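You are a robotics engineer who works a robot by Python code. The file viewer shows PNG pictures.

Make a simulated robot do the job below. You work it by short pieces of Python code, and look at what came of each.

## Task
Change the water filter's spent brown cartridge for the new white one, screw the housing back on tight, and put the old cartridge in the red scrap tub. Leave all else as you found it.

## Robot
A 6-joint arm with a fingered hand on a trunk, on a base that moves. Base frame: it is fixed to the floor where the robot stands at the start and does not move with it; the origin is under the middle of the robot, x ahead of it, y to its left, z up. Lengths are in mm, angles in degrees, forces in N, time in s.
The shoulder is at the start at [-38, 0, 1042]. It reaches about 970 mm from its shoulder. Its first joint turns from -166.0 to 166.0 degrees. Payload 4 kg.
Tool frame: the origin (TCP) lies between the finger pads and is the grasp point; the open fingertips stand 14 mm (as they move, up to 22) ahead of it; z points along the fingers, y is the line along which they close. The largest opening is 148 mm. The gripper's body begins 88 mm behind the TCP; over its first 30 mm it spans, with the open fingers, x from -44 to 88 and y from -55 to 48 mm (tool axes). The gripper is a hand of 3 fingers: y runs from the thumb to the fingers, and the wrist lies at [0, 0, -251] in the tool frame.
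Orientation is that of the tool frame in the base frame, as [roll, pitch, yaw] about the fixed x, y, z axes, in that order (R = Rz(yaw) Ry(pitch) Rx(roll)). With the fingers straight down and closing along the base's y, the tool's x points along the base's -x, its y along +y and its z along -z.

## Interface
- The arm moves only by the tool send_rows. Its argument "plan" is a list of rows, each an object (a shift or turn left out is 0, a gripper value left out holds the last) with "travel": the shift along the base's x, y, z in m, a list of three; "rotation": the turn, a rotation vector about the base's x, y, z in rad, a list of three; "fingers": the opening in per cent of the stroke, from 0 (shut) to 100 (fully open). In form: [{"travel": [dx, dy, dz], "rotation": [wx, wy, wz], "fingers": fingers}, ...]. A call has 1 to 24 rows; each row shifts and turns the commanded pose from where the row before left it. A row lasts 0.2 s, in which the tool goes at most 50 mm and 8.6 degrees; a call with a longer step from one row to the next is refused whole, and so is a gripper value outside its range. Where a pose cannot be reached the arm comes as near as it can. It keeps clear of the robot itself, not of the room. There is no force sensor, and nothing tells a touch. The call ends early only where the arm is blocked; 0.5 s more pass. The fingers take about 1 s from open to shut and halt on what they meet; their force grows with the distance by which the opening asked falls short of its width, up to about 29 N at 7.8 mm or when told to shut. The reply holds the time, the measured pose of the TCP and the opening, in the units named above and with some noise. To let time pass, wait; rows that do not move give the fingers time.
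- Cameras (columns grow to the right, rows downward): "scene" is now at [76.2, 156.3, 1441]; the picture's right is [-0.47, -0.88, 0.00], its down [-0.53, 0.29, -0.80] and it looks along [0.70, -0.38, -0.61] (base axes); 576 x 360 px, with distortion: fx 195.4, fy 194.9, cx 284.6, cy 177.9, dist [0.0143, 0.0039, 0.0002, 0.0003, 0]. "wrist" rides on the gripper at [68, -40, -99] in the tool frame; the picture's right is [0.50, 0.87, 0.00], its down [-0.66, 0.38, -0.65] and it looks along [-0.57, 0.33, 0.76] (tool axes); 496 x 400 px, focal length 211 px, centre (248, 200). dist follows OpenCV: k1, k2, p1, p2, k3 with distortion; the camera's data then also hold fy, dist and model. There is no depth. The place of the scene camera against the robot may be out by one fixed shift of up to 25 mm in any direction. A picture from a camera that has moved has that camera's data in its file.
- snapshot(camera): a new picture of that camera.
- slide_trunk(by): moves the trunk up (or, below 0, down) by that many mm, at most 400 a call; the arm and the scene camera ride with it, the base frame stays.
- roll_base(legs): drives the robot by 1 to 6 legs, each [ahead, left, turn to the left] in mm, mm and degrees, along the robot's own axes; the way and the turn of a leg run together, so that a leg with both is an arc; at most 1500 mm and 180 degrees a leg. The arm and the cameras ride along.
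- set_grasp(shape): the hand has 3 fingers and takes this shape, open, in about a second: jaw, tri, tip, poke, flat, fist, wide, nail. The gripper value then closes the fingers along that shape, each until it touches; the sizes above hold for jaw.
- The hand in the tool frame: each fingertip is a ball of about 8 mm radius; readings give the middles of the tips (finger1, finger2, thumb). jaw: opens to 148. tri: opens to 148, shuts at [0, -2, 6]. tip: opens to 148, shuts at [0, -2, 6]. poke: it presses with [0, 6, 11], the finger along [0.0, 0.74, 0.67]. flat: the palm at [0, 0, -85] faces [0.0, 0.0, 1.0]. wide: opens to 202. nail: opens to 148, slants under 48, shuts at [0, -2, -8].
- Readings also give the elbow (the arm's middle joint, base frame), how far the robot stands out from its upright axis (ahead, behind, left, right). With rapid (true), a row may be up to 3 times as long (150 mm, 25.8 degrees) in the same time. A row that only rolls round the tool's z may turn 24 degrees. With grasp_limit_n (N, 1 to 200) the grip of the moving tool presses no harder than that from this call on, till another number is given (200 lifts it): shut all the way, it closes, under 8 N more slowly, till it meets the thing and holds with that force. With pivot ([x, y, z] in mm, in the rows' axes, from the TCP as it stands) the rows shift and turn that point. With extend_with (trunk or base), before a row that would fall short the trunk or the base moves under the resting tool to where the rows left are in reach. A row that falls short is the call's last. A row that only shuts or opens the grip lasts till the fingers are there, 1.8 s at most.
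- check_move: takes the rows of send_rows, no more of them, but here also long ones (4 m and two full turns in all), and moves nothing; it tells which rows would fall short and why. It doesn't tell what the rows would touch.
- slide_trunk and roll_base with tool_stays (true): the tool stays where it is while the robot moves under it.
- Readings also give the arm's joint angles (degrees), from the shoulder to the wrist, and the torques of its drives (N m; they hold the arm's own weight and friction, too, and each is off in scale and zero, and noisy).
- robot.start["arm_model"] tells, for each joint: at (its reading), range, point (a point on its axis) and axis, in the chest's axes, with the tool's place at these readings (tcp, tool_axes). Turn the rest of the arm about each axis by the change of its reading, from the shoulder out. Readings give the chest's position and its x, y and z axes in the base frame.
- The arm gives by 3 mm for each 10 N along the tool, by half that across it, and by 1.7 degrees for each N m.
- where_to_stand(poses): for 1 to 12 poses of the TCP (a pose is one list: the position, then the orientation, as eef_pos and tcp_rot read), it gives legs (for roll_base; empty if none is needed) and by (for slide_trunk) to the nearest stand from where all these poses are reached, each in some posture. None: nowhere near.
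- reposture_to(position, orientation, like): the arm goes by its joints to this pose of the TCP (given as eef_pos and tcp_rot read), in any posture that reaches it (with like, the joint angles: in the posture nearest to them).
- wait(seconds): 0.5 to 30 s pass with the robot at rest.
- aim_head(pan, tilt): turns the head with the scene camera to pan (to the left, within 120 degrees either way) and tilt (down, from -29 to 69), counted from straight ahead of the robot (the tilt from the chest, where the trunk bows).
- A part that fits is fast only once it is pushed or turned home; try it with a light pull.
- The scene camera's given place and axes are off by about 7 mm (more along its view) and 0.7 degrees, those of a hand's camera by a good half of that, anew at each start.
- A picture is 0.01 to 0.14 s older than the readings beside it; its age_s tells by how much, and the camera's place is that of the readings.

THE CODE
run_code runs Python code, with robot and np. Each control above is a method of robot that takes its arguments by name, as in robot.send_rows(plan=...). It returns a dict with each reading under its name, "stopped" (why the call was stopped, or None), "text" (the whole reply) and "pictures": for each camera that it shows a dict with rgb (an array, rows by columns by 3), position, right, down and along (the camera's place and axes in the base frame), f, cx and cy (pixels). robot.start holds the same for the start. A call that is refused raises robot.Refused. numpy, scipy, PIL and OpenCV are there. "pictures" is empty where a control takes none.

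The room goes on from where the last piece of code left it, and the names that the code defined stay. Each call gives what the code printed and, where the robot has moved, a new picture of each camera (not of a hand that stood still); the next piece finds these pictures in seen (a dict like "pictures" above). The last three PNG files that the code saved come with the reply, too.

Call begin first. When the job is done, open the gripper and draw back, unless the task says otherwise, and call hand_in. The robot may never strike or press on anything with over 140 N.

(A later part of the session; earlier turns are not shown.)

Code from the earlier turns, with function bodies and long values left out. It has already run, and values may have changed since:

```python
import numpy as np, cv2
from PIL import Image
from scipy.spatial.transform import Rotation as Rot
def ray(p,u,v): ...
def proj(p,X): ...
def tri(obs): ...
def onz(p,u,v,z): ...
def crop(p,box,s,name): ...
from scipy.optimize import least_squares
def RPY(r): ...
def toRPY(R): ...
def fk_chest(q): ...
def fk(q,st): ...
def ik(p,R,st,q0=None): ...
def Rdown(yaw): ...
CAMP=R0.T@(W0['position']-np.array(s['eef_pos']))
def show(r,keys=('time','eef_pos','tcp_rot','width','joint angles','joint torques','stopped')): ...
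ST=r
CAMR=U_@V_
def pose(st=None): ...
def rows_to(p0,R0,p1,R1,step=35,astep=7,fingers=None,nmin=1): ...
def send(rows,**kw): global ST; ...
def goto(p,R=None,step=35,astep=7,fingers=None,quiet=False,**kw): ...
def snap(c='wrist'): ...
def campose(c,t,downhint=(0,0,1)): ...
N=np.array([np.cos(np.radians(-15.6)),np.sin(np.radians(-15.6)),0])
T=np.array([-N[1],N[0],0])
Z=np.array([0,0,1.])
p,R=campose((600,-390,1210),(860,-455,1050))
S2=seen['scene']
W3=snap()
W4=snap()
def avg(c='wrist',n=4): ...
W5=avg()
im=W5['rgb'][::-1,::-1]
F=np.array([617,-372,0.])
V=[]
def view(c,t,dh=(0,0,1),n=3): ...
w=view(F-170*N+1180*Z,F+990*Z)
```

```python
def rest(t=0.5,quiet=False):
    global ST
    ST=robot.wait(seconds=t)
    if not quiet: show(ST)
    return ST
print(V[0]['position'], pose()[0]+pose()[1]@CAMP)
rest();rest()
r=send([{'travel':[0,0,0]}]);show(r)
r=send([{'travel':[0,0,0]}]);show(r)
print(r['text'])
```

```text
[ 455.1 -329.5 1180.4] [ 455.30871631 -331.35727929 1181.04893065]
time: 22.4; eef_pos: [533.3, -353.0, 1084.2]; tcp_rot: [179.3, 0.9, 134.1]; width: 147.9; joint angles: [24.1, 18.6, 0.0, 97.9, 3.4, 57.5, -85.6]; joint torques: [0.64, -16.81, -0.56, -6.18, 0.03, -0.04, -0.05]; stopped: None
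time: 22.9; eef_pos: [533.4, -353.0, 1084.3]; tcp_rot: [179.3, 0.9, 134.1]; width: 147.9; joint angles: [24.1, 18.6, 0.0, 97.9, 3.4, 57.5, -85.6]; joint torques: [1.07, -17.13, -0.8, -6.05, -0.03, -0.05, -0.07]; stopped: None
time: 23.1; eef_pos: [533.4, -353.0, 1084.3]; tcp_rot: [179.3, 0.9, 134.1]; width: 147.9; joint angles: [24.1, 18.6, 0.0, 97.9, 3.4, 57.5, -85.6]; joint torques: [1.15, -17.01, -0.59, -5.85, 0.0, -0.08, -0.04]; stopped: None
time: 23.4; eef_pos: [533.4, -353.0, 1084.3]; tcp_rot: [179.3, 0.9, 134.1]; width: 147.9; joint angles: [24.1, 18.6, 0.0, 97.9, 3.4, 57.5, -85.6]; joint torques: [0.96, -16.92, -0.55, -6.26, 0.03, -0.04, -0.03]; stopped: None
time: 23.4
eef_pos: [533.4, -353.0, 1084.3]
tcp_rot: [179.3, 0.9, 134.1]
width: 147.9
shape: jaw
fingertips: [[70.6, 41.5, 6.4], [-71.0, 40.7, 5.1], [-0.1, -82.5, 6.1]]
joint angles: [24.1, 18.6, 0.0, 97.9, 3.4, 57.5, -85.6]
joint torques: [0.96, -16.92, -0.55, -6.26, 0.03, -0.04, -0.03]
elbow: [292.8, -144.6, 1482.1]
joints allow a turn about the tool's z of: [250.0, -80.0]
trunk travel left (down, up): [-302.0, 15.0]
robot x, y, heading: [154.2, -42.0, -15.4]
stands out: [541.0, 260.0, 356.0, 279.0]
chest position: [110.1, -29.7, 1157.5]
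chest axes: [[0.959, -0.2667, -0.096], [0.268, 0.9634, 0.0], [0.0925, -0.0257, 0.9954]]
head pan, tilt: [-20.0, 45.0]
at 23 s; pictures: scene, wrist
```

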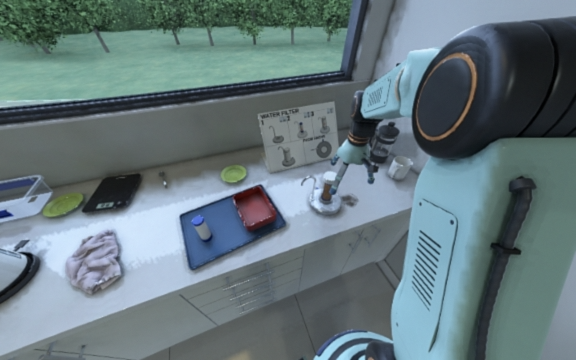

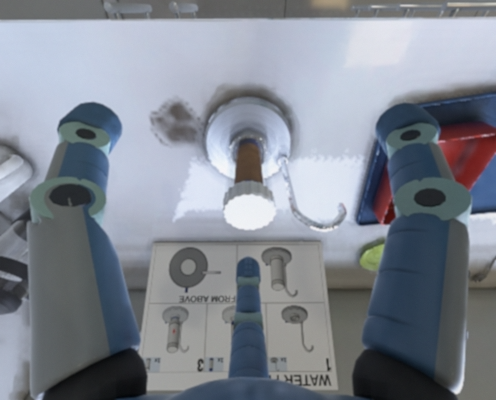

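```python
CAMP=np.array([68,-40,-99.])
CMD=[np.array([532.3,-351.5,1083.6]),RPY([179.4,0.9,134.2])]
LOG=[]
def send(rows,**kw):
    global ST
    for i in range(0,len(rows),24):
        ch=rows[i:i+24]
        r=robot.send_rows(plan=ch,**kw);ST=r
        for x in ch:
            CMD[0]=CMD[0]+1000*np.array(x.get('travel',[0,0,0]));CMD[1]=Rot.from_rotvec(x.get('rotation',[0,0,0])).as_matrix()@CMD[1]
        if r['stopped']:
            print('STOPPED',r['stopped']);CMD[0],CMD[1]=pose();break
    return r
def err():
    p1,R1=pose();return (p1-CMD[0]).round(1),np.degrees(Rot.from_matrix(R1@CMD[1].T).as_rotvec()).round(1)
def goto(p,R=None,step=35,astep=7,fingers=None,quiet=False,**kw):
    p0,R0=CMD
    if R is None:R=R0
    r=send(rows_to(p0,R0,p,R,step,astep,fingers),**kw)
    if not quiet:
        print('err',*err(),end=' | ');show(r)
    return r
def camtool(w):
    R=np.stack([w['right'],w['down'],w['along']],1)@CAMR.T
    return w['position']-R@CAMP,R
def camerr(w):
    p1,R1=camtool(w);return (p1-CMD[0]).round(1),np.degrees(Rot.from_matrix(R1@CMD[1].T).as_rotvec()).round(1)
def view(c,t,dh=(0,0,1),n=3):
    pp,RR=campose(c,t,dh)
    q,e=ik(pp,RR,ST);print(pp.round(),toRPY(RR).round(),q,e)
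    assert e<2
    goto(pp,RR);rest(quiet=True);w=avg(n=n);w['st']=ST;V.append(w);print('  camerr',*camerr(w),'  err',*err());return w
# from lower down, in front
w=view(F-230*N+1080*Z,F+940*Z)
crop(w['rgb'][::-1,::-1],(120,110,380,340),4,'a.png')
```

```text
[ 497. -338. 1010.] [171.  15. 133.] [  29.7   13.8    0.   123.3   27.8   24.7 -113.1] 0.0
err [-0.6  3.   1. ] [-0.2 -0.2 -0.1] | time: 24.5; eef_pos: [496.6, -335.2, 1011.0]; tcp_rot: [170.9, 15.7, 133.0]; width: 147.9; joint angles: [29.4, 13.4, 0.0, 124.0, 27.9, 24.3, -113.0]; joint torques: [0.23, -14.28, -0.8, -5.47, 0.1, -0.09, -0.04]; stopped: None
  camerr [-0.7  3.8  1.1] [-0.2 -0.   0. ]   err [-0.3  3.1  1.1] [-0.1 -0.1  0.1]
at 25 s; pictures: scene, wrist, a.png
```

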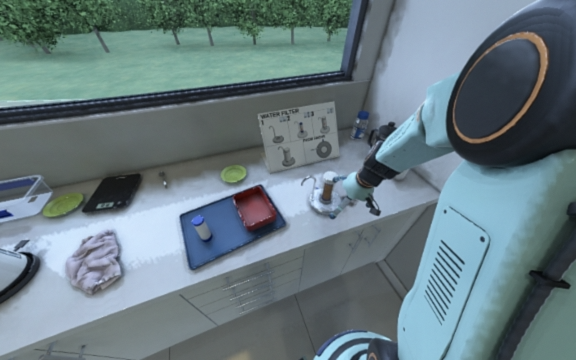

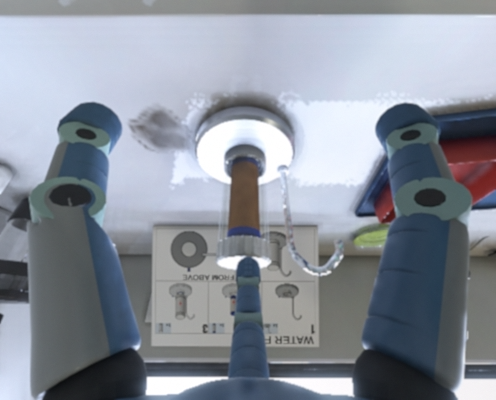

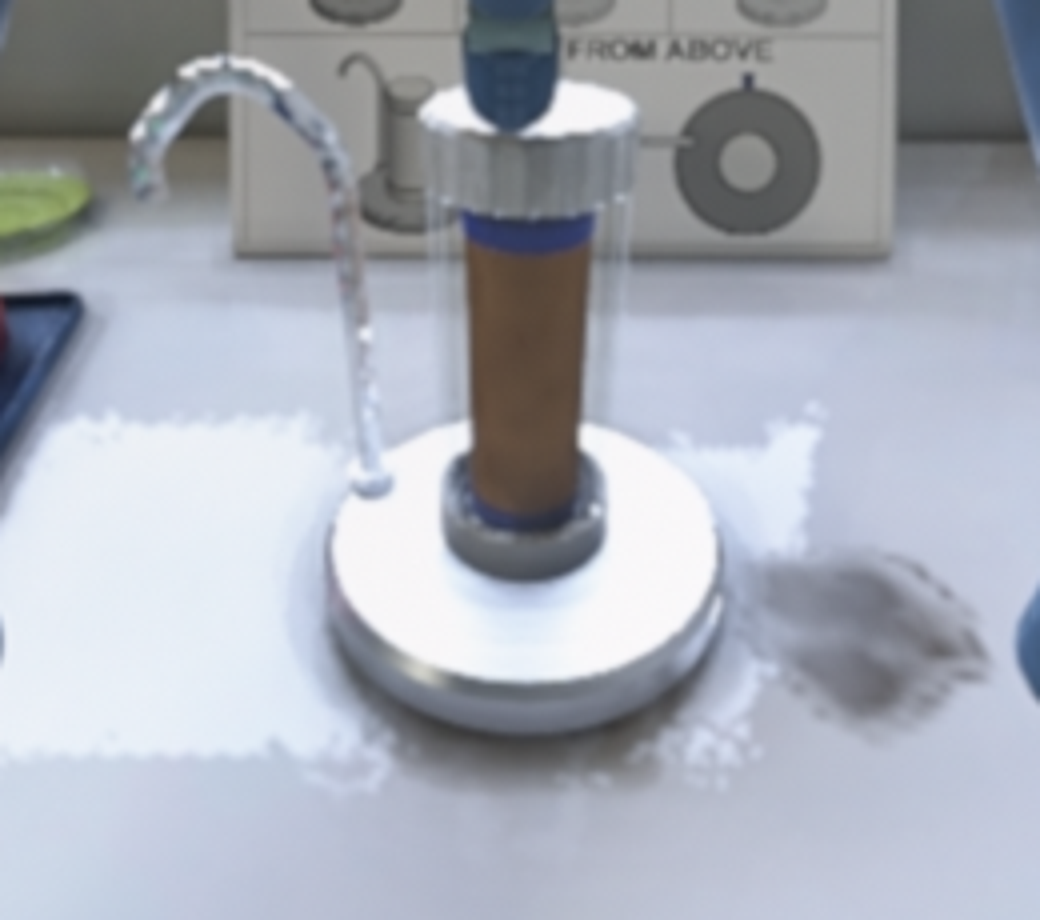

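```python
def fl(w,x,y,box,sc):  # coords in flipped crop -> original pixel
    u=box[0]+(x+.5)/sc-.5;v=box[1]+(y+.5)/sc-.5
    return (w,495-u,399-v)
b0=(120,130);b1=(120,110)
print('cap top',tri([fl(V[0],507,232,b0,4),fl(V[1],529,108,b1,4),fl(W3,581,786,(0,0),2.5)]))
print('spout foot',tri([fl(V[0],373,435,b0,4),fl(V[1],371,480,b1,4),fl(W3,496,886,(0,0),2.5)]))
print('spout top',tri([fl(V[0],210,168,b0,4),fl(V[1],228,75,b1,4),fl(W3,400,730,(0,0),2.5)]))
print('spout end',tri([fl(V[0],141,258,b0,4),fl(V[1],148,190,b1,4),fl(W3,346,775,(0,0),2.5)]))
print('card BL',tri([fl(V[0],222,113,b0,4),fl(V[1],235,255,b1,4),fl(W3,431,615,(0,0),2.5),fl(W4,373,685,(0,0),2.5),fl(W5,97,940,(90,70),4)]))
print('card BR',tri([fl(V[0],890,110,b0,4),fl(V[1],892,257,b1,4),fl(W3,850,620,(0,0),2.5),fl(W4,920,694,(0,0),2.5),fl(W5,1236,964,(90,70),4)]))
```

```text
cap top (array([ 608.1, -371.8, 1021.9]), [0.1, 0.7, 0.6])
spout foot (array([ 649. , -324.1,  875.3]), [1.5, 1.0, 0.8])
spout top (array([ 651.2, -297.8, 1025. ]), [0.8, 2.2, 2.2])
spout end (array([ 658. , -268.1,  991.5]), [0.7, 1.2, 0.5])
card BL (array([ 913.7, -271.5,  859.5]), [2.3, 1.0, 0.5, 2.0, 0.6])
card BR (array([ 806.5, -676.2,  856.2]), [0.5, 0.5, 1.3, 1.3, 1.2])
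at 25 s; pictures: none, as the robot has not moved
```

```python
F=np.array([608,-372,0.])
goto(CMD[0]+90*Z-10*N)
goto(F+1100*Z,Rdown(134))
H=[]
def hshot(n=3):
    rest(quiet=True);w=avg(n=n);w['st']=ST;w['cmd']=(CMD[0].copy(),CMD[1].copy());print('  camerr',*camerr(w),'  err',*err(),ST['joint angles']);return w
goto(F+1075*Z,Rdown(134),quiet=True);H.append(hshot())
for yaw in (200,134,74,14,-46,-106):
    goto(F+1075*Z,Rdown(yaw),astep=15,quiet=True);H.append(hshot())
def sheet(ws,name,box=None,sc=1,cols=3):
    ims=[]
    for w in ws:
        im=w['rgb'] if isinstance(w,dict) else w
        if box: im=im[box[1]:box[3],box[0]:box[2]]
        ims.append(cv2.resize(im,None,fx=sc,fy=sc,interpolation=cv2.INTER_CUBIC))
    while len(ims)%cols: ims.append(np.zeros_like(ims[0]))
    Image.fromarray(np.vstack([np.hstack(ims[i:i+cols]) for i in range(0,len(ims),cols)])).save(name)
sheet(H,'a.png',(100,20,400,260),1.6)
```

```text
err [-1.4  1.7  0.1] [-0.2 -0.  -0. ] | time: 26.0; eef_pos: [486.1, -333.8, 1100.1]; tcp_rot: [171.0, 15.6, 133.1]; width: 147.9; joint angles: [30.9, 3.4, 0.0, 119.6, 19.0, 38.0, -103.9]; joint torques: [0.67, -11.38, -0.68, -6.27, 0.19, -0.18, -0.07]; stopped: None
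err [0.3 1.4 0.7] [ 0.1  0.4 -0.1] | time: 27.2; eef_pos: [608.3, -370.6, 1100.7]; tcp_rot: [-179.8, -0.3, 133.9]; width: 147.9; joint angles: [20.5, 28.8, 0.0, 77.8, 1.9, 68.5, -80.5]; joint torques: [1.74, -20.67, -0.69, -6.43, 0.05, 0.01, -0.09]; stopped: None
  camerr [-1.   2.   0.3] [-0.2 -0.1 -0.1]   err [-1.6  2.1 -0.3] [ 0.1 -0.1 -0.1] [20.4, 29.8, 0.0, 80.4, 2.1, 64.7, -80.7]
  camerr [-1.   1.7 -1.1] [ 0.   0.1 -0. ]   err [-0.9  1.  -0.1] [ 0. -0.  0.] [20.4, 30.1, 0.0, 80.0, 2.1, 64.9, -146.7]
  camerr [-1.6  1.4 -1.8] [-0.1  0.  -0.1]   err [-1.1  1.3  0. ] [ 0.1 -0.1 -0.1] [20.5, 29.9, 0.0, 80.3, 2.2, 64.6, -80.8]
  camerr [0.3 1.1 0.7] [-0.3  0.1 -0. ]   err [-1.1 -0.1 -0.1] [ 0.   0.1 -0. ] [20.4, 29.8, 0.0, 80.3, 2.0, 64.6, -20.8]
  camerr [-0.   0.6  0.8] [ 0.1  0.4 -0.1]   err [-1.2 -0.1 -0.4] [ 0.   0.2 -0. ] [20.4, 30.0, 0.0, 80.1, 2.0, 64.9, 39.3]
  camerr [-0.6  0.4 -1. ] [ 0.1 -0.  -0.1]   err [-1.1  0.2 -1.9] [ 0.1 -0.1 -0. ] [20.6, 29.9, 0.0, 80.4, 2.2, 64.5, 99.1]
  camerr [-0.6  1.5 -1.8] [ 0.1 -0.3 -0.2]   err [-0.6  0.8 -1.8] [ 0.1 -0.1 -0.2] [20.5, 29.9, 0.0, 80.5, 2.3, 64.3, 159.2]
at 39 s; pictures: scene, wrist, a.png
```

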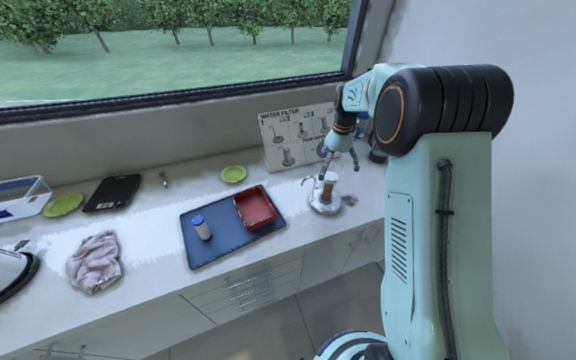

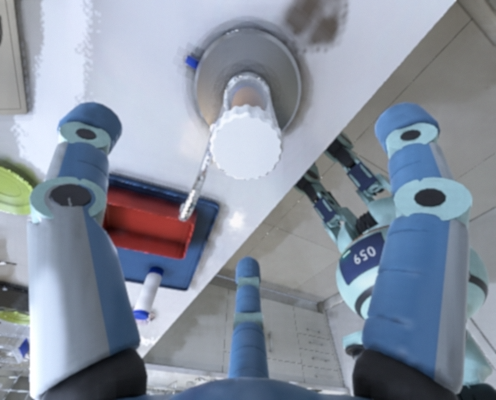

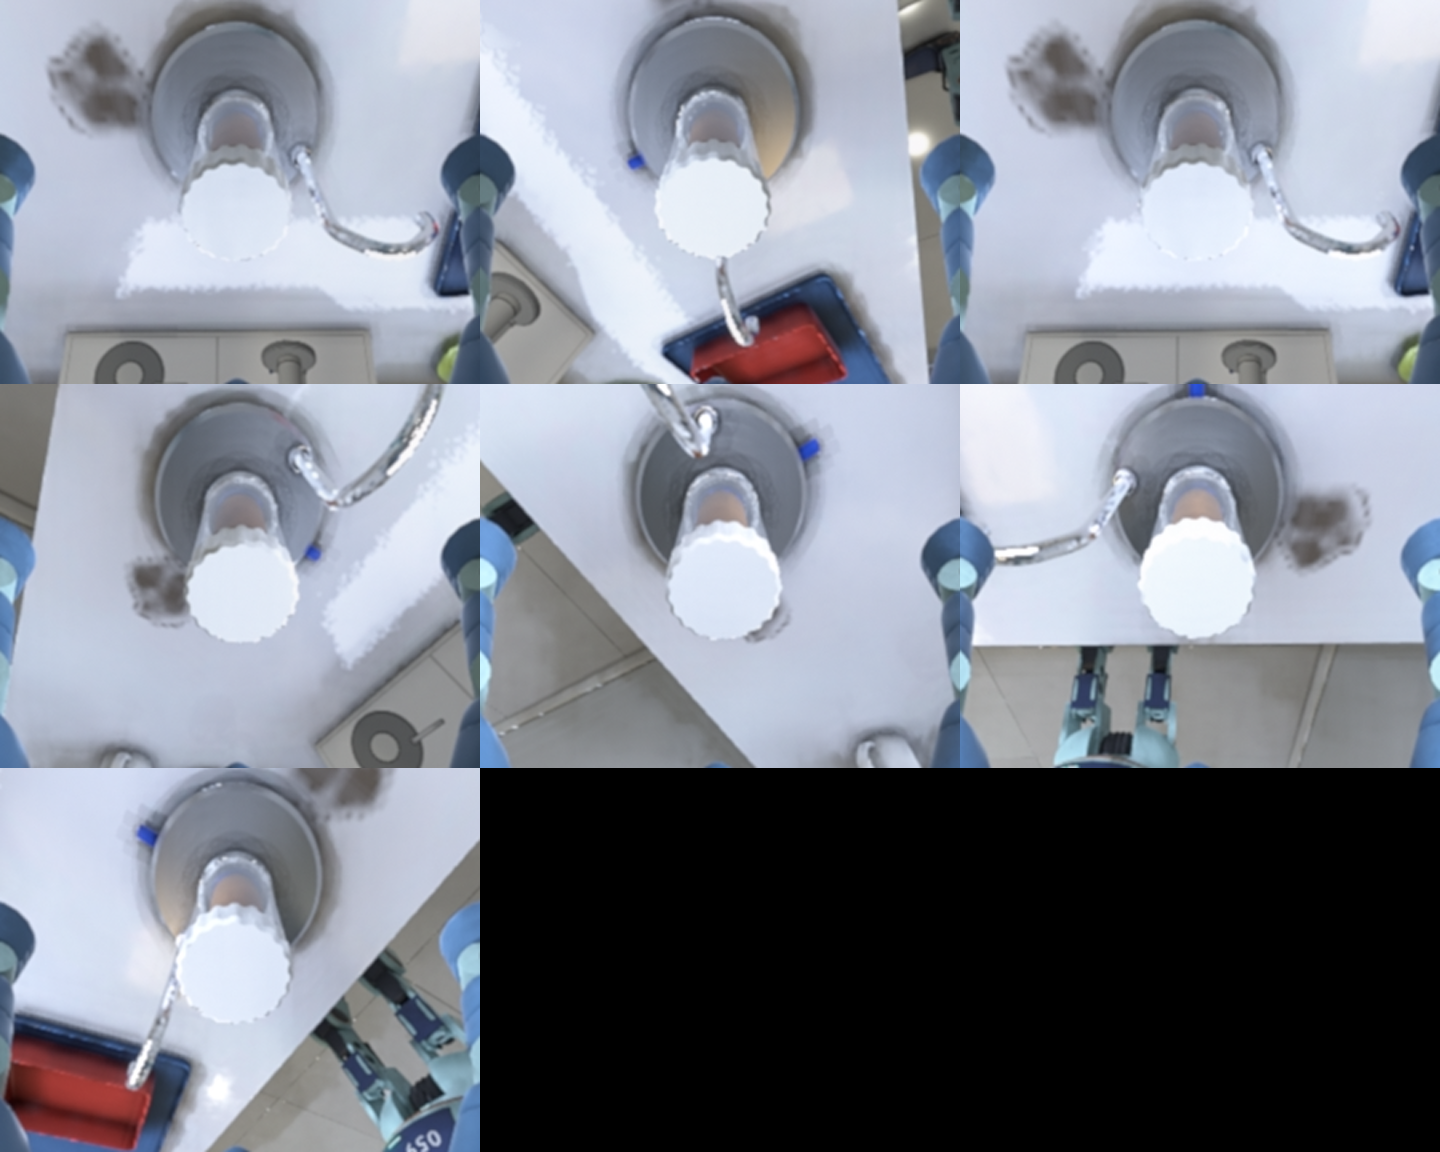

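```python
def circ(c,r,n=72,a0=0,a1=360):
    a=np.radians(np.linspace(a0,a1,n));return np.array(c,float)+r*np.stack([np.cos(a),np.sin(a),0*a],1)
def overlay(w,curves,box,sc,cols=None,dots=True):
    im=cv2.resize(w['rgb'][box[1]:box[3],box[0]:box[2]],None,fx=sc,fy=sc,interpolation=cv2.INTER_CUBIC).copy()
    for i,c in enumerate(curves):
        uv=(proj(w,c)-[box[0],box[1]]+.5)*sc-.5
        col=(cols or [(255,0,0),(0,200,0),(0,0,255),(255,0,255),(255,160,0),(0,200,200)])[i%(len(cols) if cols else 6)]
        for x in uv:
            if np.all(np.abs(x)<5000): cv2.circle(im,(int(round(x[0])),int(round(x[1]))),1,col,-1)
    return im
cv=[circ((608,-372,1022),27.5),circ((608,-372,875),70),circ((608,-372,997),27.5)]
sheet([overlay(w,cv,(180,15,320,195),3) for w in H[1:]],'a.png')
```

```text
at 39 s; pictures: a.png
```

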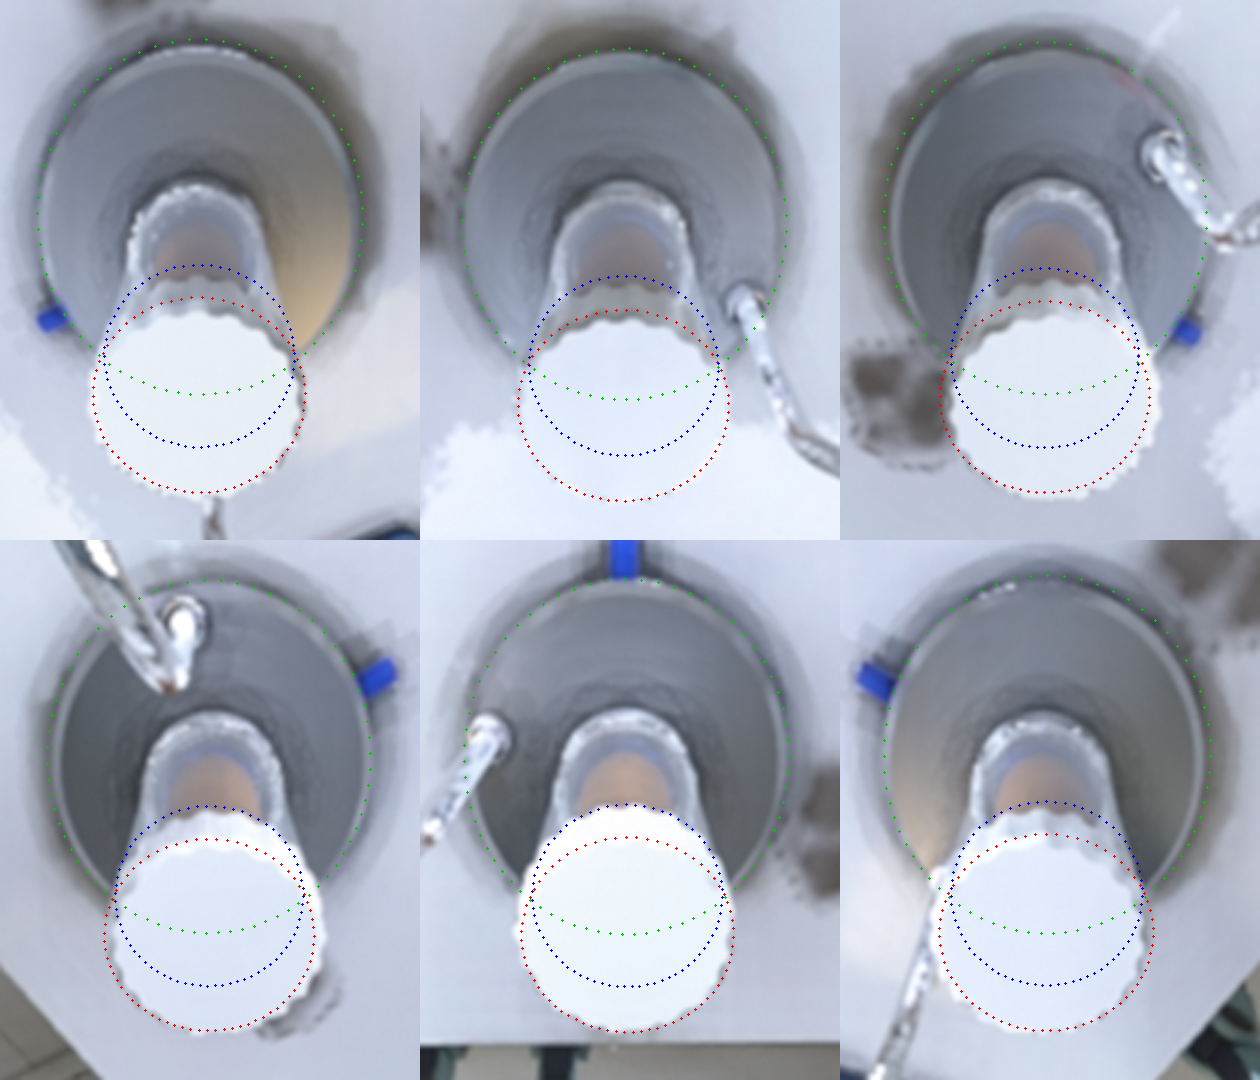

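```python
FC=np.array([611.3,-372.6,0])
goto(FC+1085*Z,Rdown(-95))
ST=robot.set_grasp(shape='tri');print(ST['fingertips'],ST['width'])
def grip(f,**kw):
    r=send([{'fingers':f}],**kw);tips();return r
def tipcirc(r=None):
    r=r or ST
    t=np.array(r['fingertips']);A=np.c_[2*t[:,:2],np.ones(3)];b=(t[:,:2]**2).sum(1);x=np.linalg.solve(A,b)
    return x[:2],np.sqrt(x[2]+x[0]**2+x[1]**2),t[:,2].mean()
def tips(r=None):
    r=r or ST
    c,rad,z=tipcirc(r)
    print('width',r['width'],'tips',r['fingertips'],'centre',c.round(1),'rad',round(rad,1),'base off',(RPY(r['tcp_rot'])@np.r_[c,0]).round(1)[:2])
G=[]
for f in (70,50,37,22):
    grip(f);rest(quiet=True);tips();G.append((avg(n=2),avg('scene',n=3),ST))
sheet([g[0] for g in G],'a.png',None,1.3,2)
sheet([g[1] for g in G],'b.png',(290,100,380,220),6,2)
```

```text
err [-0.7  1.5  0.4] [-0.  -0.2 -0.1] | time: 39.7; eef_pos: [610.6, -371.1, 1085.4]; tcp_rot: [-179.8, 0.0, -95.1]; width: 147.9; joint angles: [20.4, 29.7, 0.0, 78.9, 2.2, 66.2, 148.4]; joint torques: [1.05, -20.4, -0.78, -6.85, 0.06, -0.11, -0.01]; stopped: None
[[70.6, 41.5, 6.4], [-71.0, 40.7, 5.1], [-0.1, -82.5, 6.1]] 147.9
width 102.2 tips [[50.9, 29.0, 6.0], [-51.6, 29.2, 6.9], [-0.1, -60.3, 5.2]] centre [-0.4 -0.9] rad 59.4 base off [0.9 0.3]
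width 102.3 tips [[51.0, 30.6, 5.4], [-51.6, 29.7, 5.5], [-0.1, -60.3, 5.2]] centre [-0.  -0.5] rad 59.8 base off [ 0.5 -0. ]
width 73.5 tips [[38.5, 21.5, 6.2], [-38.9, 21.9, 5.6], [0.7, -45.3, 6.5]] centre [-0.3 -0.6] rad 44.7 base off [0.7 0.3]
width 73.7 tips [[38.8, 23.2, 6.4], [-39.4, 22.9, 6.8], [0.7, -45.3, 6.5]] centre [-0.2  0.1] rad 45.4 base off [-0.   0.2]
width 54.2 tips [[30.3, 17.8, 5.8], [-30.3, 18.2, 5.4], [0.6, -34.9, 6.2]] centre [-0.1  0.2] rad 35.1 base off [-0.2  0.1]
width 54.6 tips [[31.0, 18.6, 5.9], [-30.9, 17.9, 6.3], [0.6, -34.9, 6.2]] centre [0.2 0.7] rad 35.6 base off [-0.7 -0.2]
width 32.4 tips [[19.2, 11.0, 4.3], [-20.6, 11.2, 5.2], [0.2, -24.3, 5.5]] centre [-0.8 -1. ] rad 23.3 base off [1.1 0.7]
width 32.8 tips [[21.0, 11.6, 5.7], [-20.5, 12.4, 7.3], [0.2, -24.3, 5.5]] centre [ 0.  -0.2] rad 24.1 base off [ 0.2 -0. ]
at 48 s; pictures: scene, wrist, a.png, b.png
```

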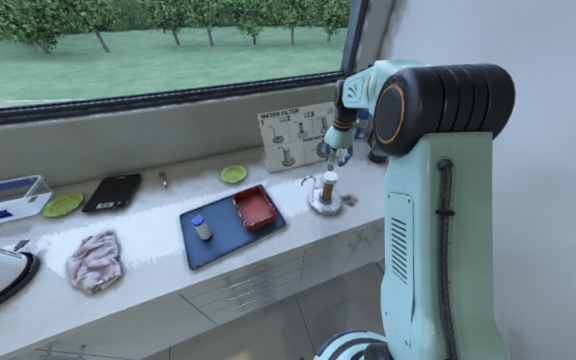

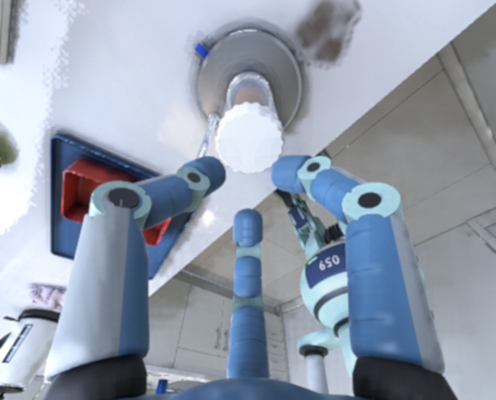

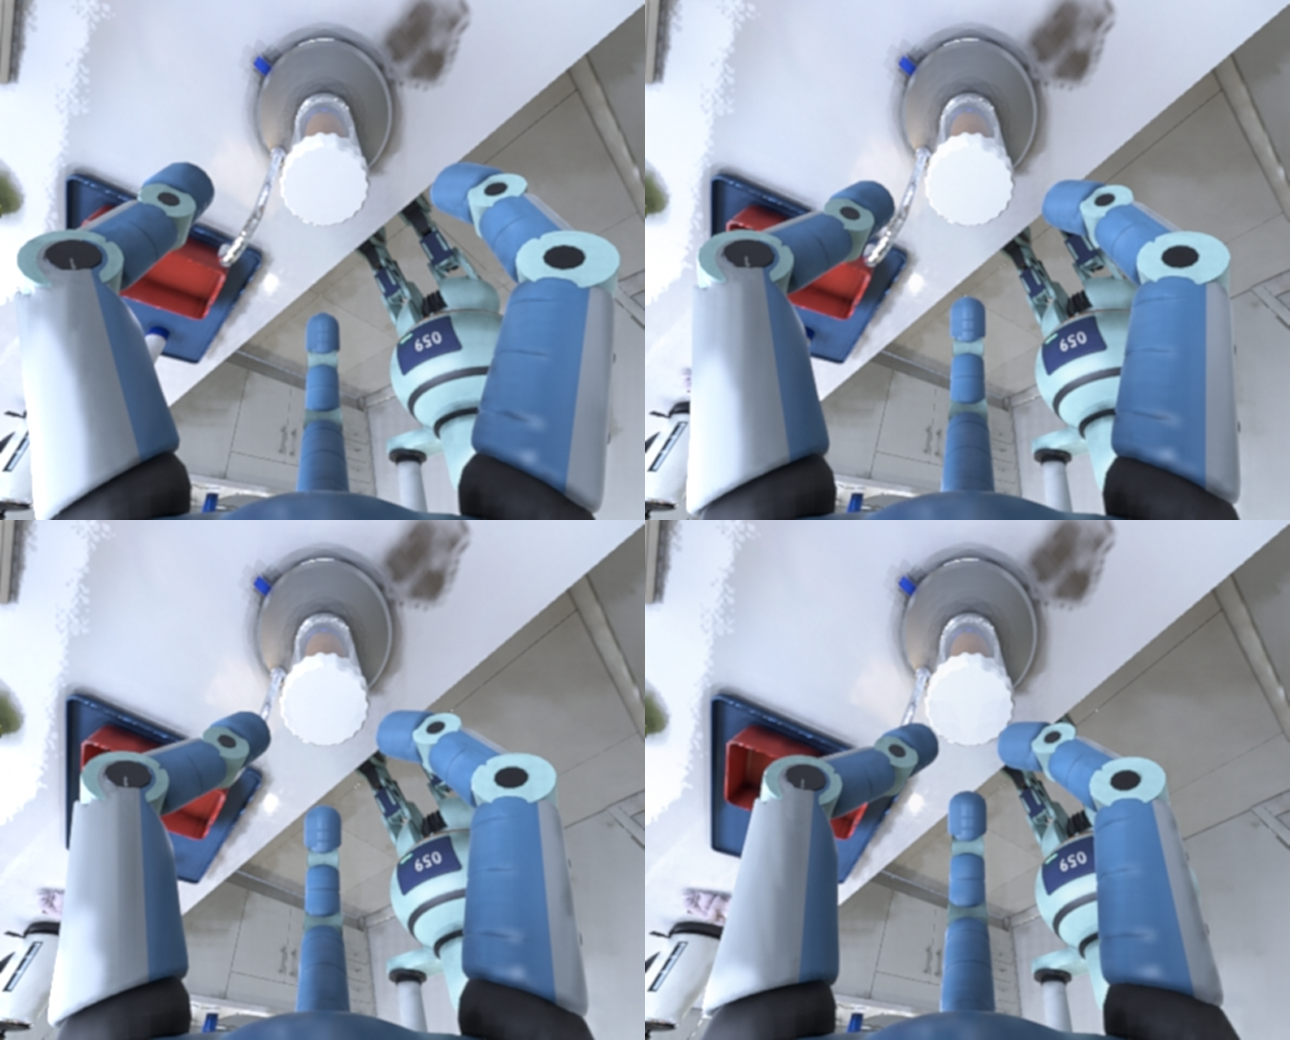

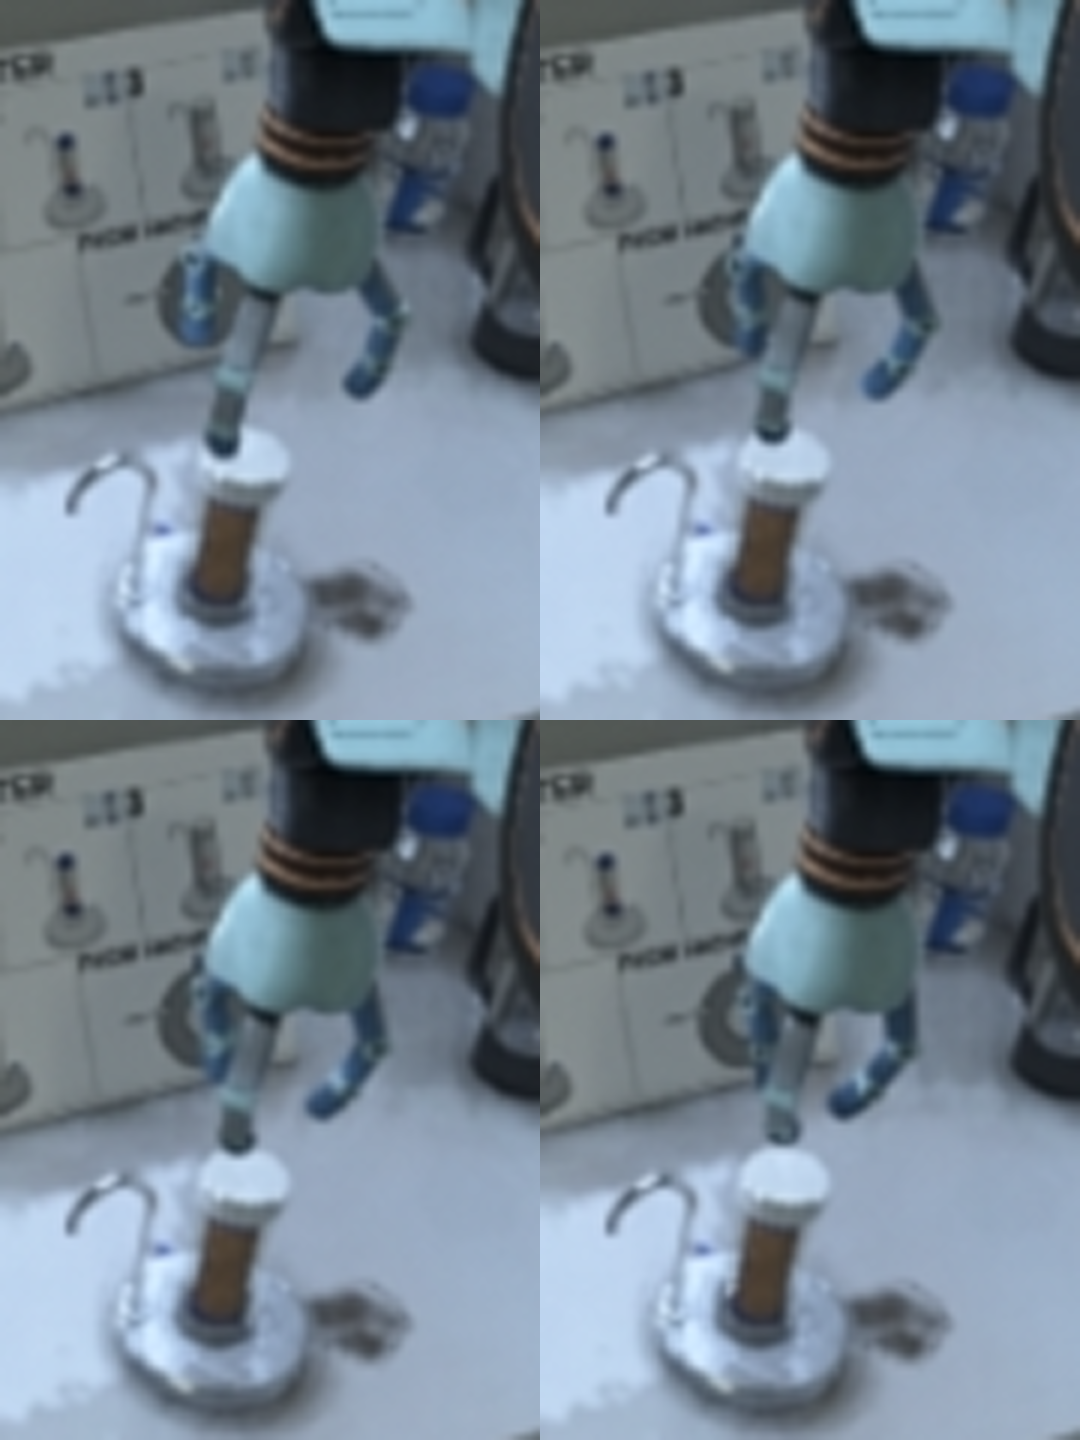

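```python
def toolray(u,v):
    d=CAMR@np.array([(u-248)/211.2,(v-200)/211.2,1]);return CAMP,d
def onfinger(u,v,ang,off):
    e=np.array([np.cos(np.radians(ang)),np.sin(np.radians(ang)),0]);n=np.array([-e[1],e[0],0])
    if n@CAMP<0:n=-n
    o,d=toolray(u,v);t=(off-n@o)/(n@d);X=o+t*d
    return round(X@e,1),round(X[2],1)
for nm,(u,v),off in [('PIP hub',(393,197.7),10),('PIP outer',(428,198),10),('DIP hub',(335,158.5),9),('DIP outer',(354,156),9),('tip',(306,164),0)]:
    print(nm,onfinger(u,v,30,off),onfinger(496-u,v,-90,off))
crop(G[2][0],(270,120,450,260),7,'a.png')
sp=[]
for th in np.linspace(0,180,19):
    sp.append(np.array([649,-324,995.])+T*30*(1-np.cos(np.radians(th)))+Z*30*np.sin(np.radians(th)))
sp=np.array([np.array([649,-324,z]) for z in np.linspace(875,995,10)]+sp)
sheet([overlay(w,[sp,circ((610.5,-372,1022),27.5),circ((610.5,-372,997),27.5)],(140,20,400,300),2) for w in (V[0],V[1],H[2],H[3],H[5],H[6])],'b.png')
```

```text
PIP hub (np.float64(56.7), np.float64(-49.4)) (np.float64(57.4), np.float64(-49.7))
PIP outer (np.float64(63.7), np.float64(-53.7)) (np.float64(64.3), np.float64(-54.0))
DIP hub (np.float64(48.8), np.float64(-17.0)) (np.float64(49.4), np.float64(-17.6))
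DIP outer (np.float64(55.5), np.float64(-20.8)) (np.float64(56.0), np.float64(-21.4))
tip (np.float64(36.3), np.float64(1.6)) (np.float64(37.0), np.float64(1.1))
at 48 s; pictures: a.png, b.png
```

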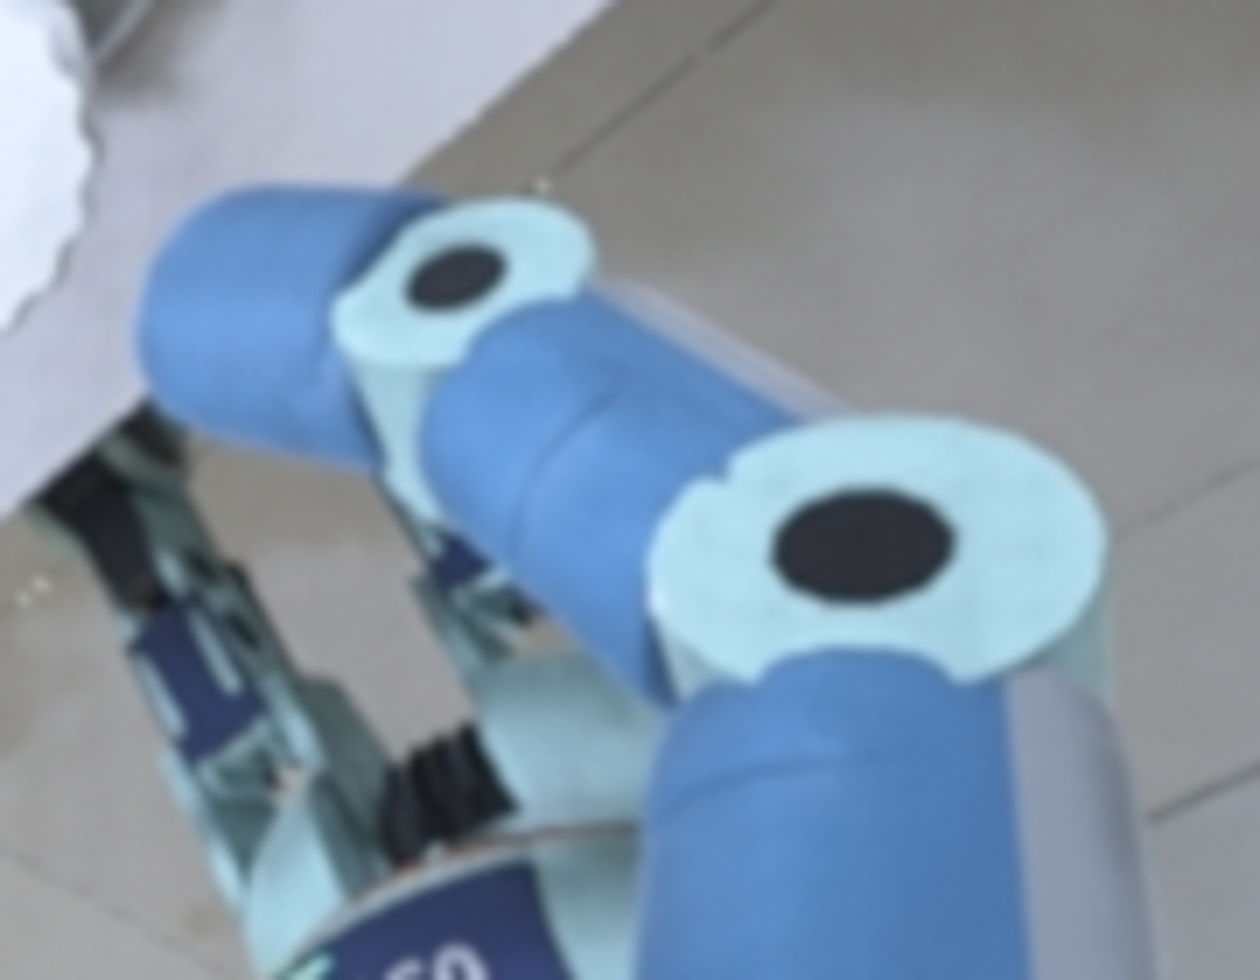

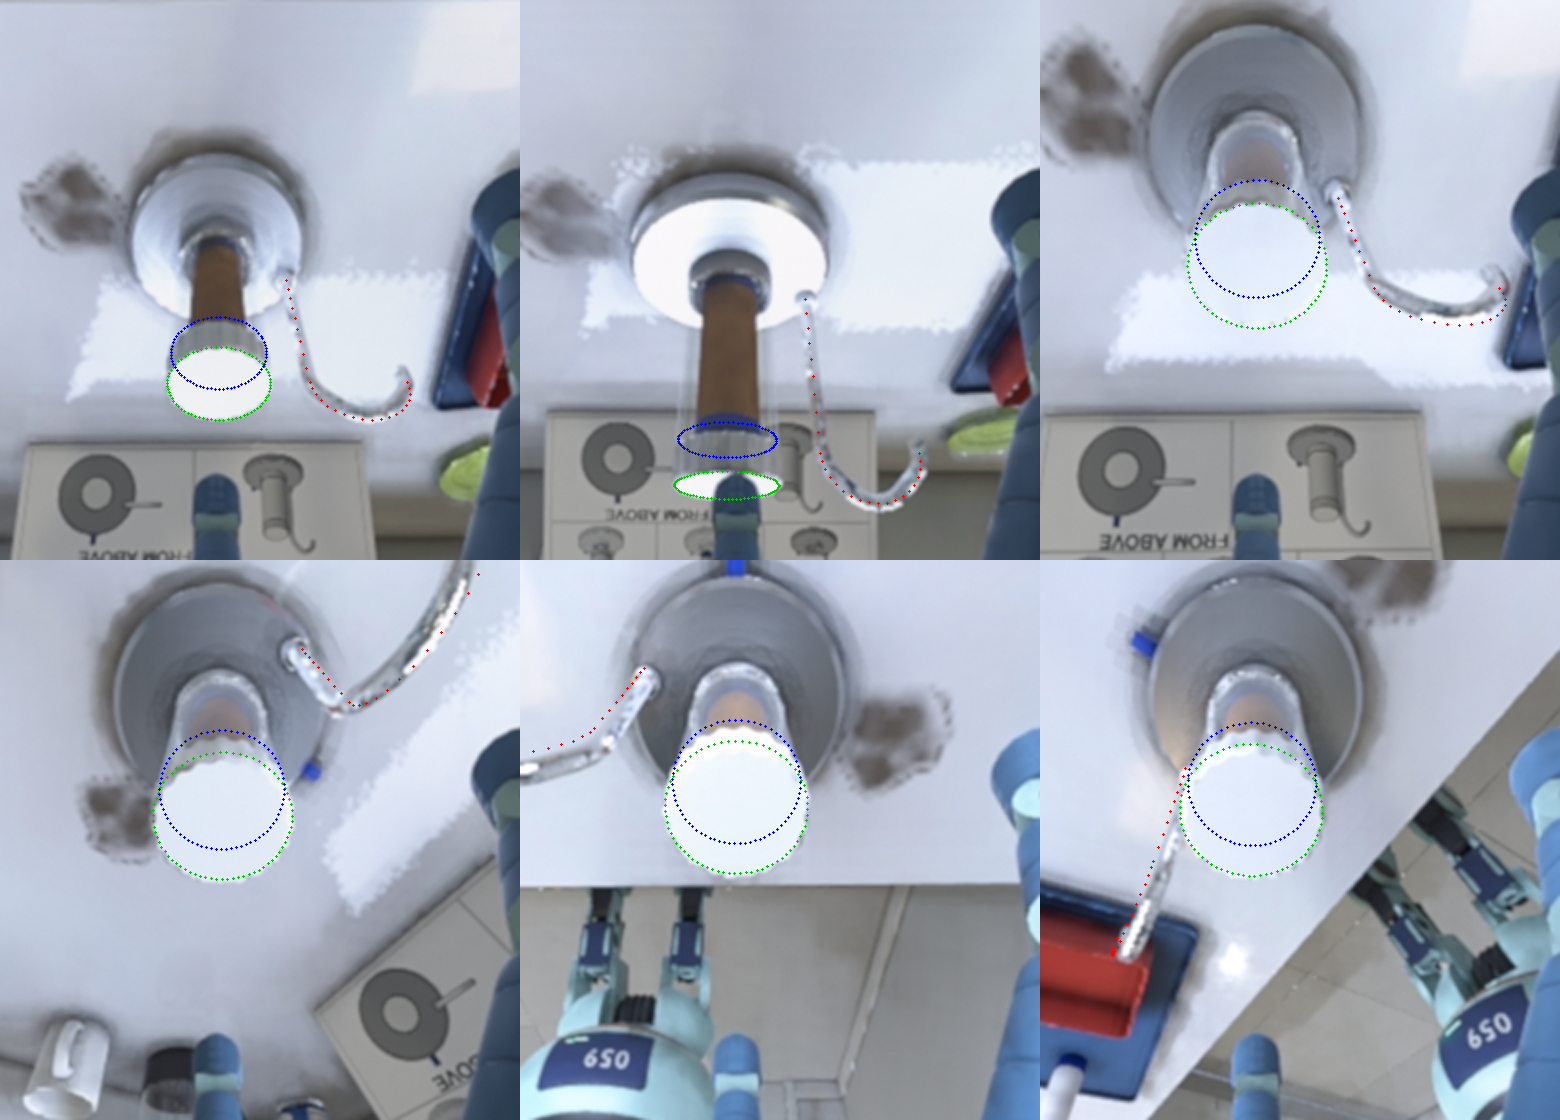

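```python
def t2(w,x,y,k): 
    x-=520*(k%3);y-=560*(k//3)
    return (w,140+(x+.5)/2-.5,20+(y+.5)/2-.5)
def t3(w,x,y,k):
    x-=420*(k%3);y-=540*(k//3)
    return (w,180+(x+.5)/3-.5,15+(y+.5)/3-.5)
OBS={'foot':[fl(V[0],373,435,b0,4),fl(V[1],371,480,b1,4),fl(W3,496,886,(0,0),2.5),t3(H[2],743,303,1),t3(H[3],1166,157,2),t3(H[4],183,620,3),t3(H[5],489,736,4)],
 'end':[fl(V[0],141,258,b0,4),fl(V[1],148,190,b1,4),fl(W3,346,775,(0,0),2.5),t2(H[2],1493,274,2)],
 'blue':[t3(H[1],50,320,0),t3(H[3],1188,333,2),t3(H[4],380,678,3),t3(H[6],874,680,5)],
 'cBL':[fl(V[0],222,113,b0,4),fl(V[1],235,255,b1,4),fl(W3,431,615,(0,0),2.5),fl(W4,373,685,(0,0),2.5),fl(W5,97,940,(90,70),4),t2(H[2],1421,411,2)],
 'cBR':[fl(V[0],890,110,b0,4),fl(V[1],892,257,b1,4),fl(W3,850,620,(0,0),2.5),fl(W4,920,694,(0,0),2.5),fl(W5,1236,964,(90,70),4),t2(H[2],1046,413,2),t2(H[3],314,1013,3)],
 'cap':[fl(V[0],507,232,b0,4),fl(V[1],529,108,b1,4),fl(W3,581,786,(0,0),2.5),t3(H[1],197,407,0),t3(H[2],624,412,1),t3(H[3],1056,407,2),t3(H[4],219.5,943,3),t3(H[5],622.5,939,4),t3(H[6],1037.5,938,5)]}
ws=[];
for o in OBS.values():
    for w,u,v in o:
        if not any(w is x for x in ws): ws.append(w)
wi=lambda w:[i for i,x in enumerate(ws) if x is w][0]
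names=list(OBS);X0=np.array([tri(OBS[n])[0] for n in names]);print(dict(zip(names,X0.tolist())))
def camfix(w,m,d=np.zeros(6)):
    p,R=camtool(w);p=p+d[:3];R=Rot.from_rotvec(np.radians(d[3:])).as_matrix()@R
    C=R@Rot.from_rotvec(np.radians(m[3:])).as_matrix()@CAMR
    q=dict(w);q.update(position=p+R@(CAMP+m[:3]),right=C[:,0],down=C[:,1],along=C[:,2]);return q
def res(x):
    m=x[:6];X=x[6:6+3*len(names)].reshape(-1,3);D=x[6+3*len(names):].reshape(-1,6)
    cs=[camfix(w,m,d) for w,d in zip(ws,D)]
    r=[m/[2.5,2.5,2.5,.3,.3,.3],(D/[.8,.8,.8,.15,.15,.15]).ravel()]
    for n,P in zip(names,X):
        for w,u,v in OBS[n]: r.append((proj(cs[wi(w)],P)[0]-[u,v])/.6)
    return np.concatenate(r)
o=least_squares(res,np.r_[np.zeros(6),X0.ravel(),np.zeros(6*len(ws))])
MNT=o.x[:6];print('mount',MNT.round(2),'rms',np.sqrt(np.mean(o.fun[6+6*len(ws):]**2)))
sd=np.sqrt(np.diag(np.linalg.inv(o.jac.T@o.jac)))
print(sd[:6].round(2))
PT=dict(zip(names,o.x[6:6+3*len(names)].reshape(-1,3)))
for i,n in enumerate(names):print(n,PT[n].round(1),sd[6+3*i:9+3*i].round(1))
d=PT['foot']-PT['cap'];print(np.hypot(*d[:2]),np.degrees(np.arctan2(d[1],d[0])))
g=G[2];p_,R_=camtool(g[0])
for m in (np.zeros(6),MNT):
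    print(proj(camfix(g[0],m),p_+np.array([[30.7,17.7,6],[-30.7,17.7,6],[0,-35.4,6]])@R_.T).round(1))
```

```text
{'foot': [644.0, -324.7, 881.4], 'end': [658.6, -268.0, 991.3], 'blue': [683.5, -392.8, 875.1], 'cBL': [913.4, -271.4, 859.1], 'cBR': [806.3, -675.8, 856.2], 'cap': [609.6, -372.1, 1020.8]}
mount [-0.5  -0.31  1.88  0.05  0.23 -0.04] rms 0.764608518301293
[0.79 0.64 1.88 0.12 0.16 0.19]
foot [ 644.3 -324.3  877.9] [0.6 0.6 2.7]
end [ 659.9 -267.5  988.3] [1.2 0.8 2.3]
blue [ 684.2 -392.8  868.4] [0.9 0.7 3.7]
cBL [ 913.6 -270.7  856.1] [2.7 1.4 3.4]
cBR [ 805.9 -675.2  853. ] [2.1 2.6 3.5]
cap [ 609.6 -372.1 1018.2] [0.4 0.4 2.1]
59.0110351518788 54.01665638039575
[[302.9 160.6]
 [248.4 224.6]
 [194.5 160.6]]
[[304.2 162.7]
 [248.9 227.1]
 [194.4 162.8]]
at 48 s; pictures: none, as the robot has not moved
```

```python
grip(54)
FC=np.array([610.6,-372.8,0])
goto(FC+1045*Z,Rdown(-95),step=20)
goto(FC+1013*Z,Rdown(-95),step=10)
A=hshot()
grip(0,grasp_limit_n=4);rest();tips();rest();tips()
B=hshot()
sheet([A,B],'a.png',(120,60,380,300),2.5,2)
```

```text
width 79.0 tips [[40.3, 24.1, 5.5], [-41.4, 24.3, 5.7], [-0.6, -48.2, 5.8]] centre [-0.6 -0.5] rad 47.7 base off [0.5 0.6]
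err [ 0.4  2.5 -0. ] [ 0.1 -0.2 -0.3] | time: 49.9; eef_pos: [611.0, -370.3, 1045.0]; tcp_rot: [-179.8, 0.1, -95.3]; width: 79.1; joint angles: [20.3, 31.8, 0.0, 82.1, 2.3, 60.8, 148.4]; joint torques: [0.87, -21.46, -0.67, -6.03, -0.01, -0.09, -0.05]; stopped: None
err [-0.9  1.7  0.1] [ 0.1 -0.1 -0.3] | time: 51.1; eef_pos: [609.7, -371.1, 1013.1]; tcp_rot: [-179.9, 0.1, -95.3]; width: 79.1; joint angles: [20.2, 34.0, 0.0, 84.1, 2.4, 56.7, 148.3]; joint torques: [0.84, -21.48, -0.74, -5.88, 0.02, -0.11, -0.1]; stopped: None
  camerr [-1.9  1.3 -0.7] [ 0.2 -0.1 -0.4]   err [-1.   1.6  0.4] [-0.  -0.2 -0.3] [20.2, 34.0, 0.0, 84.1, 2.4, 56.7, 148.3]
width 54.4 tips [[32.1, 18.5, 5.5], [-30.4, 16.6, 5.6], [-0.3, -34.5, 5.7]] centre [1.4 0.9] rad 35.4 base off [-1.  -1.3]
time: 53.6; eef_pos: [610.0, -371.3, 1013.1]; tcp_rot: [-179.8, 0.0, -95.2]; width: 54.6; joint angles: [20.2, 34.0, 0.0, 84.1, 2.4, 56.6, 148.3]; joint torques: [1.56, -22.33, -0.64, -5.62, -0.05, 0.1, -0.05]; stopped: None
width 54.6 tips [[30.7, 18.5, 5.7], [-30.3, 16.8, 4.3], [-0.1, -33.4, 6.3]] centre [0.7 1.2] rad 34.6 base off [-1.3 -0.5]
time: 54.1; eef_pos: [610.0, -371.3, 1013.1]; tcp_rot: [-179.8, 0.0, -95.2]; width: 54.6; joint angles: [20.2, 34.0, 0.0, 84.1, 2.4, 56.6, 148.3]; joint torques: [1.55, -21.76, -0.63, -6.09, -0.07, 0.14, -0.03]; stopped: None
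width 54.6 tips [[30.7, 18.5, 5.7], [-30.3, 16.8, 4.3], [-0.1, -33.4, 6.3]] centre [0.7 1.2] rad 34.6 base off [-1.3 -0.5]
  camerr [-1.4  1.2 -0.9] [ 0.1 -0.2 -0.3]   err [-0.6  1.5  0.1] [-0.  -0.2 -0.2] [20.2, 34.0, 0.0, 84.1, 2.4, 56.6, 148.3]
at 55 s; pictures: scene, wrist, a.png
```

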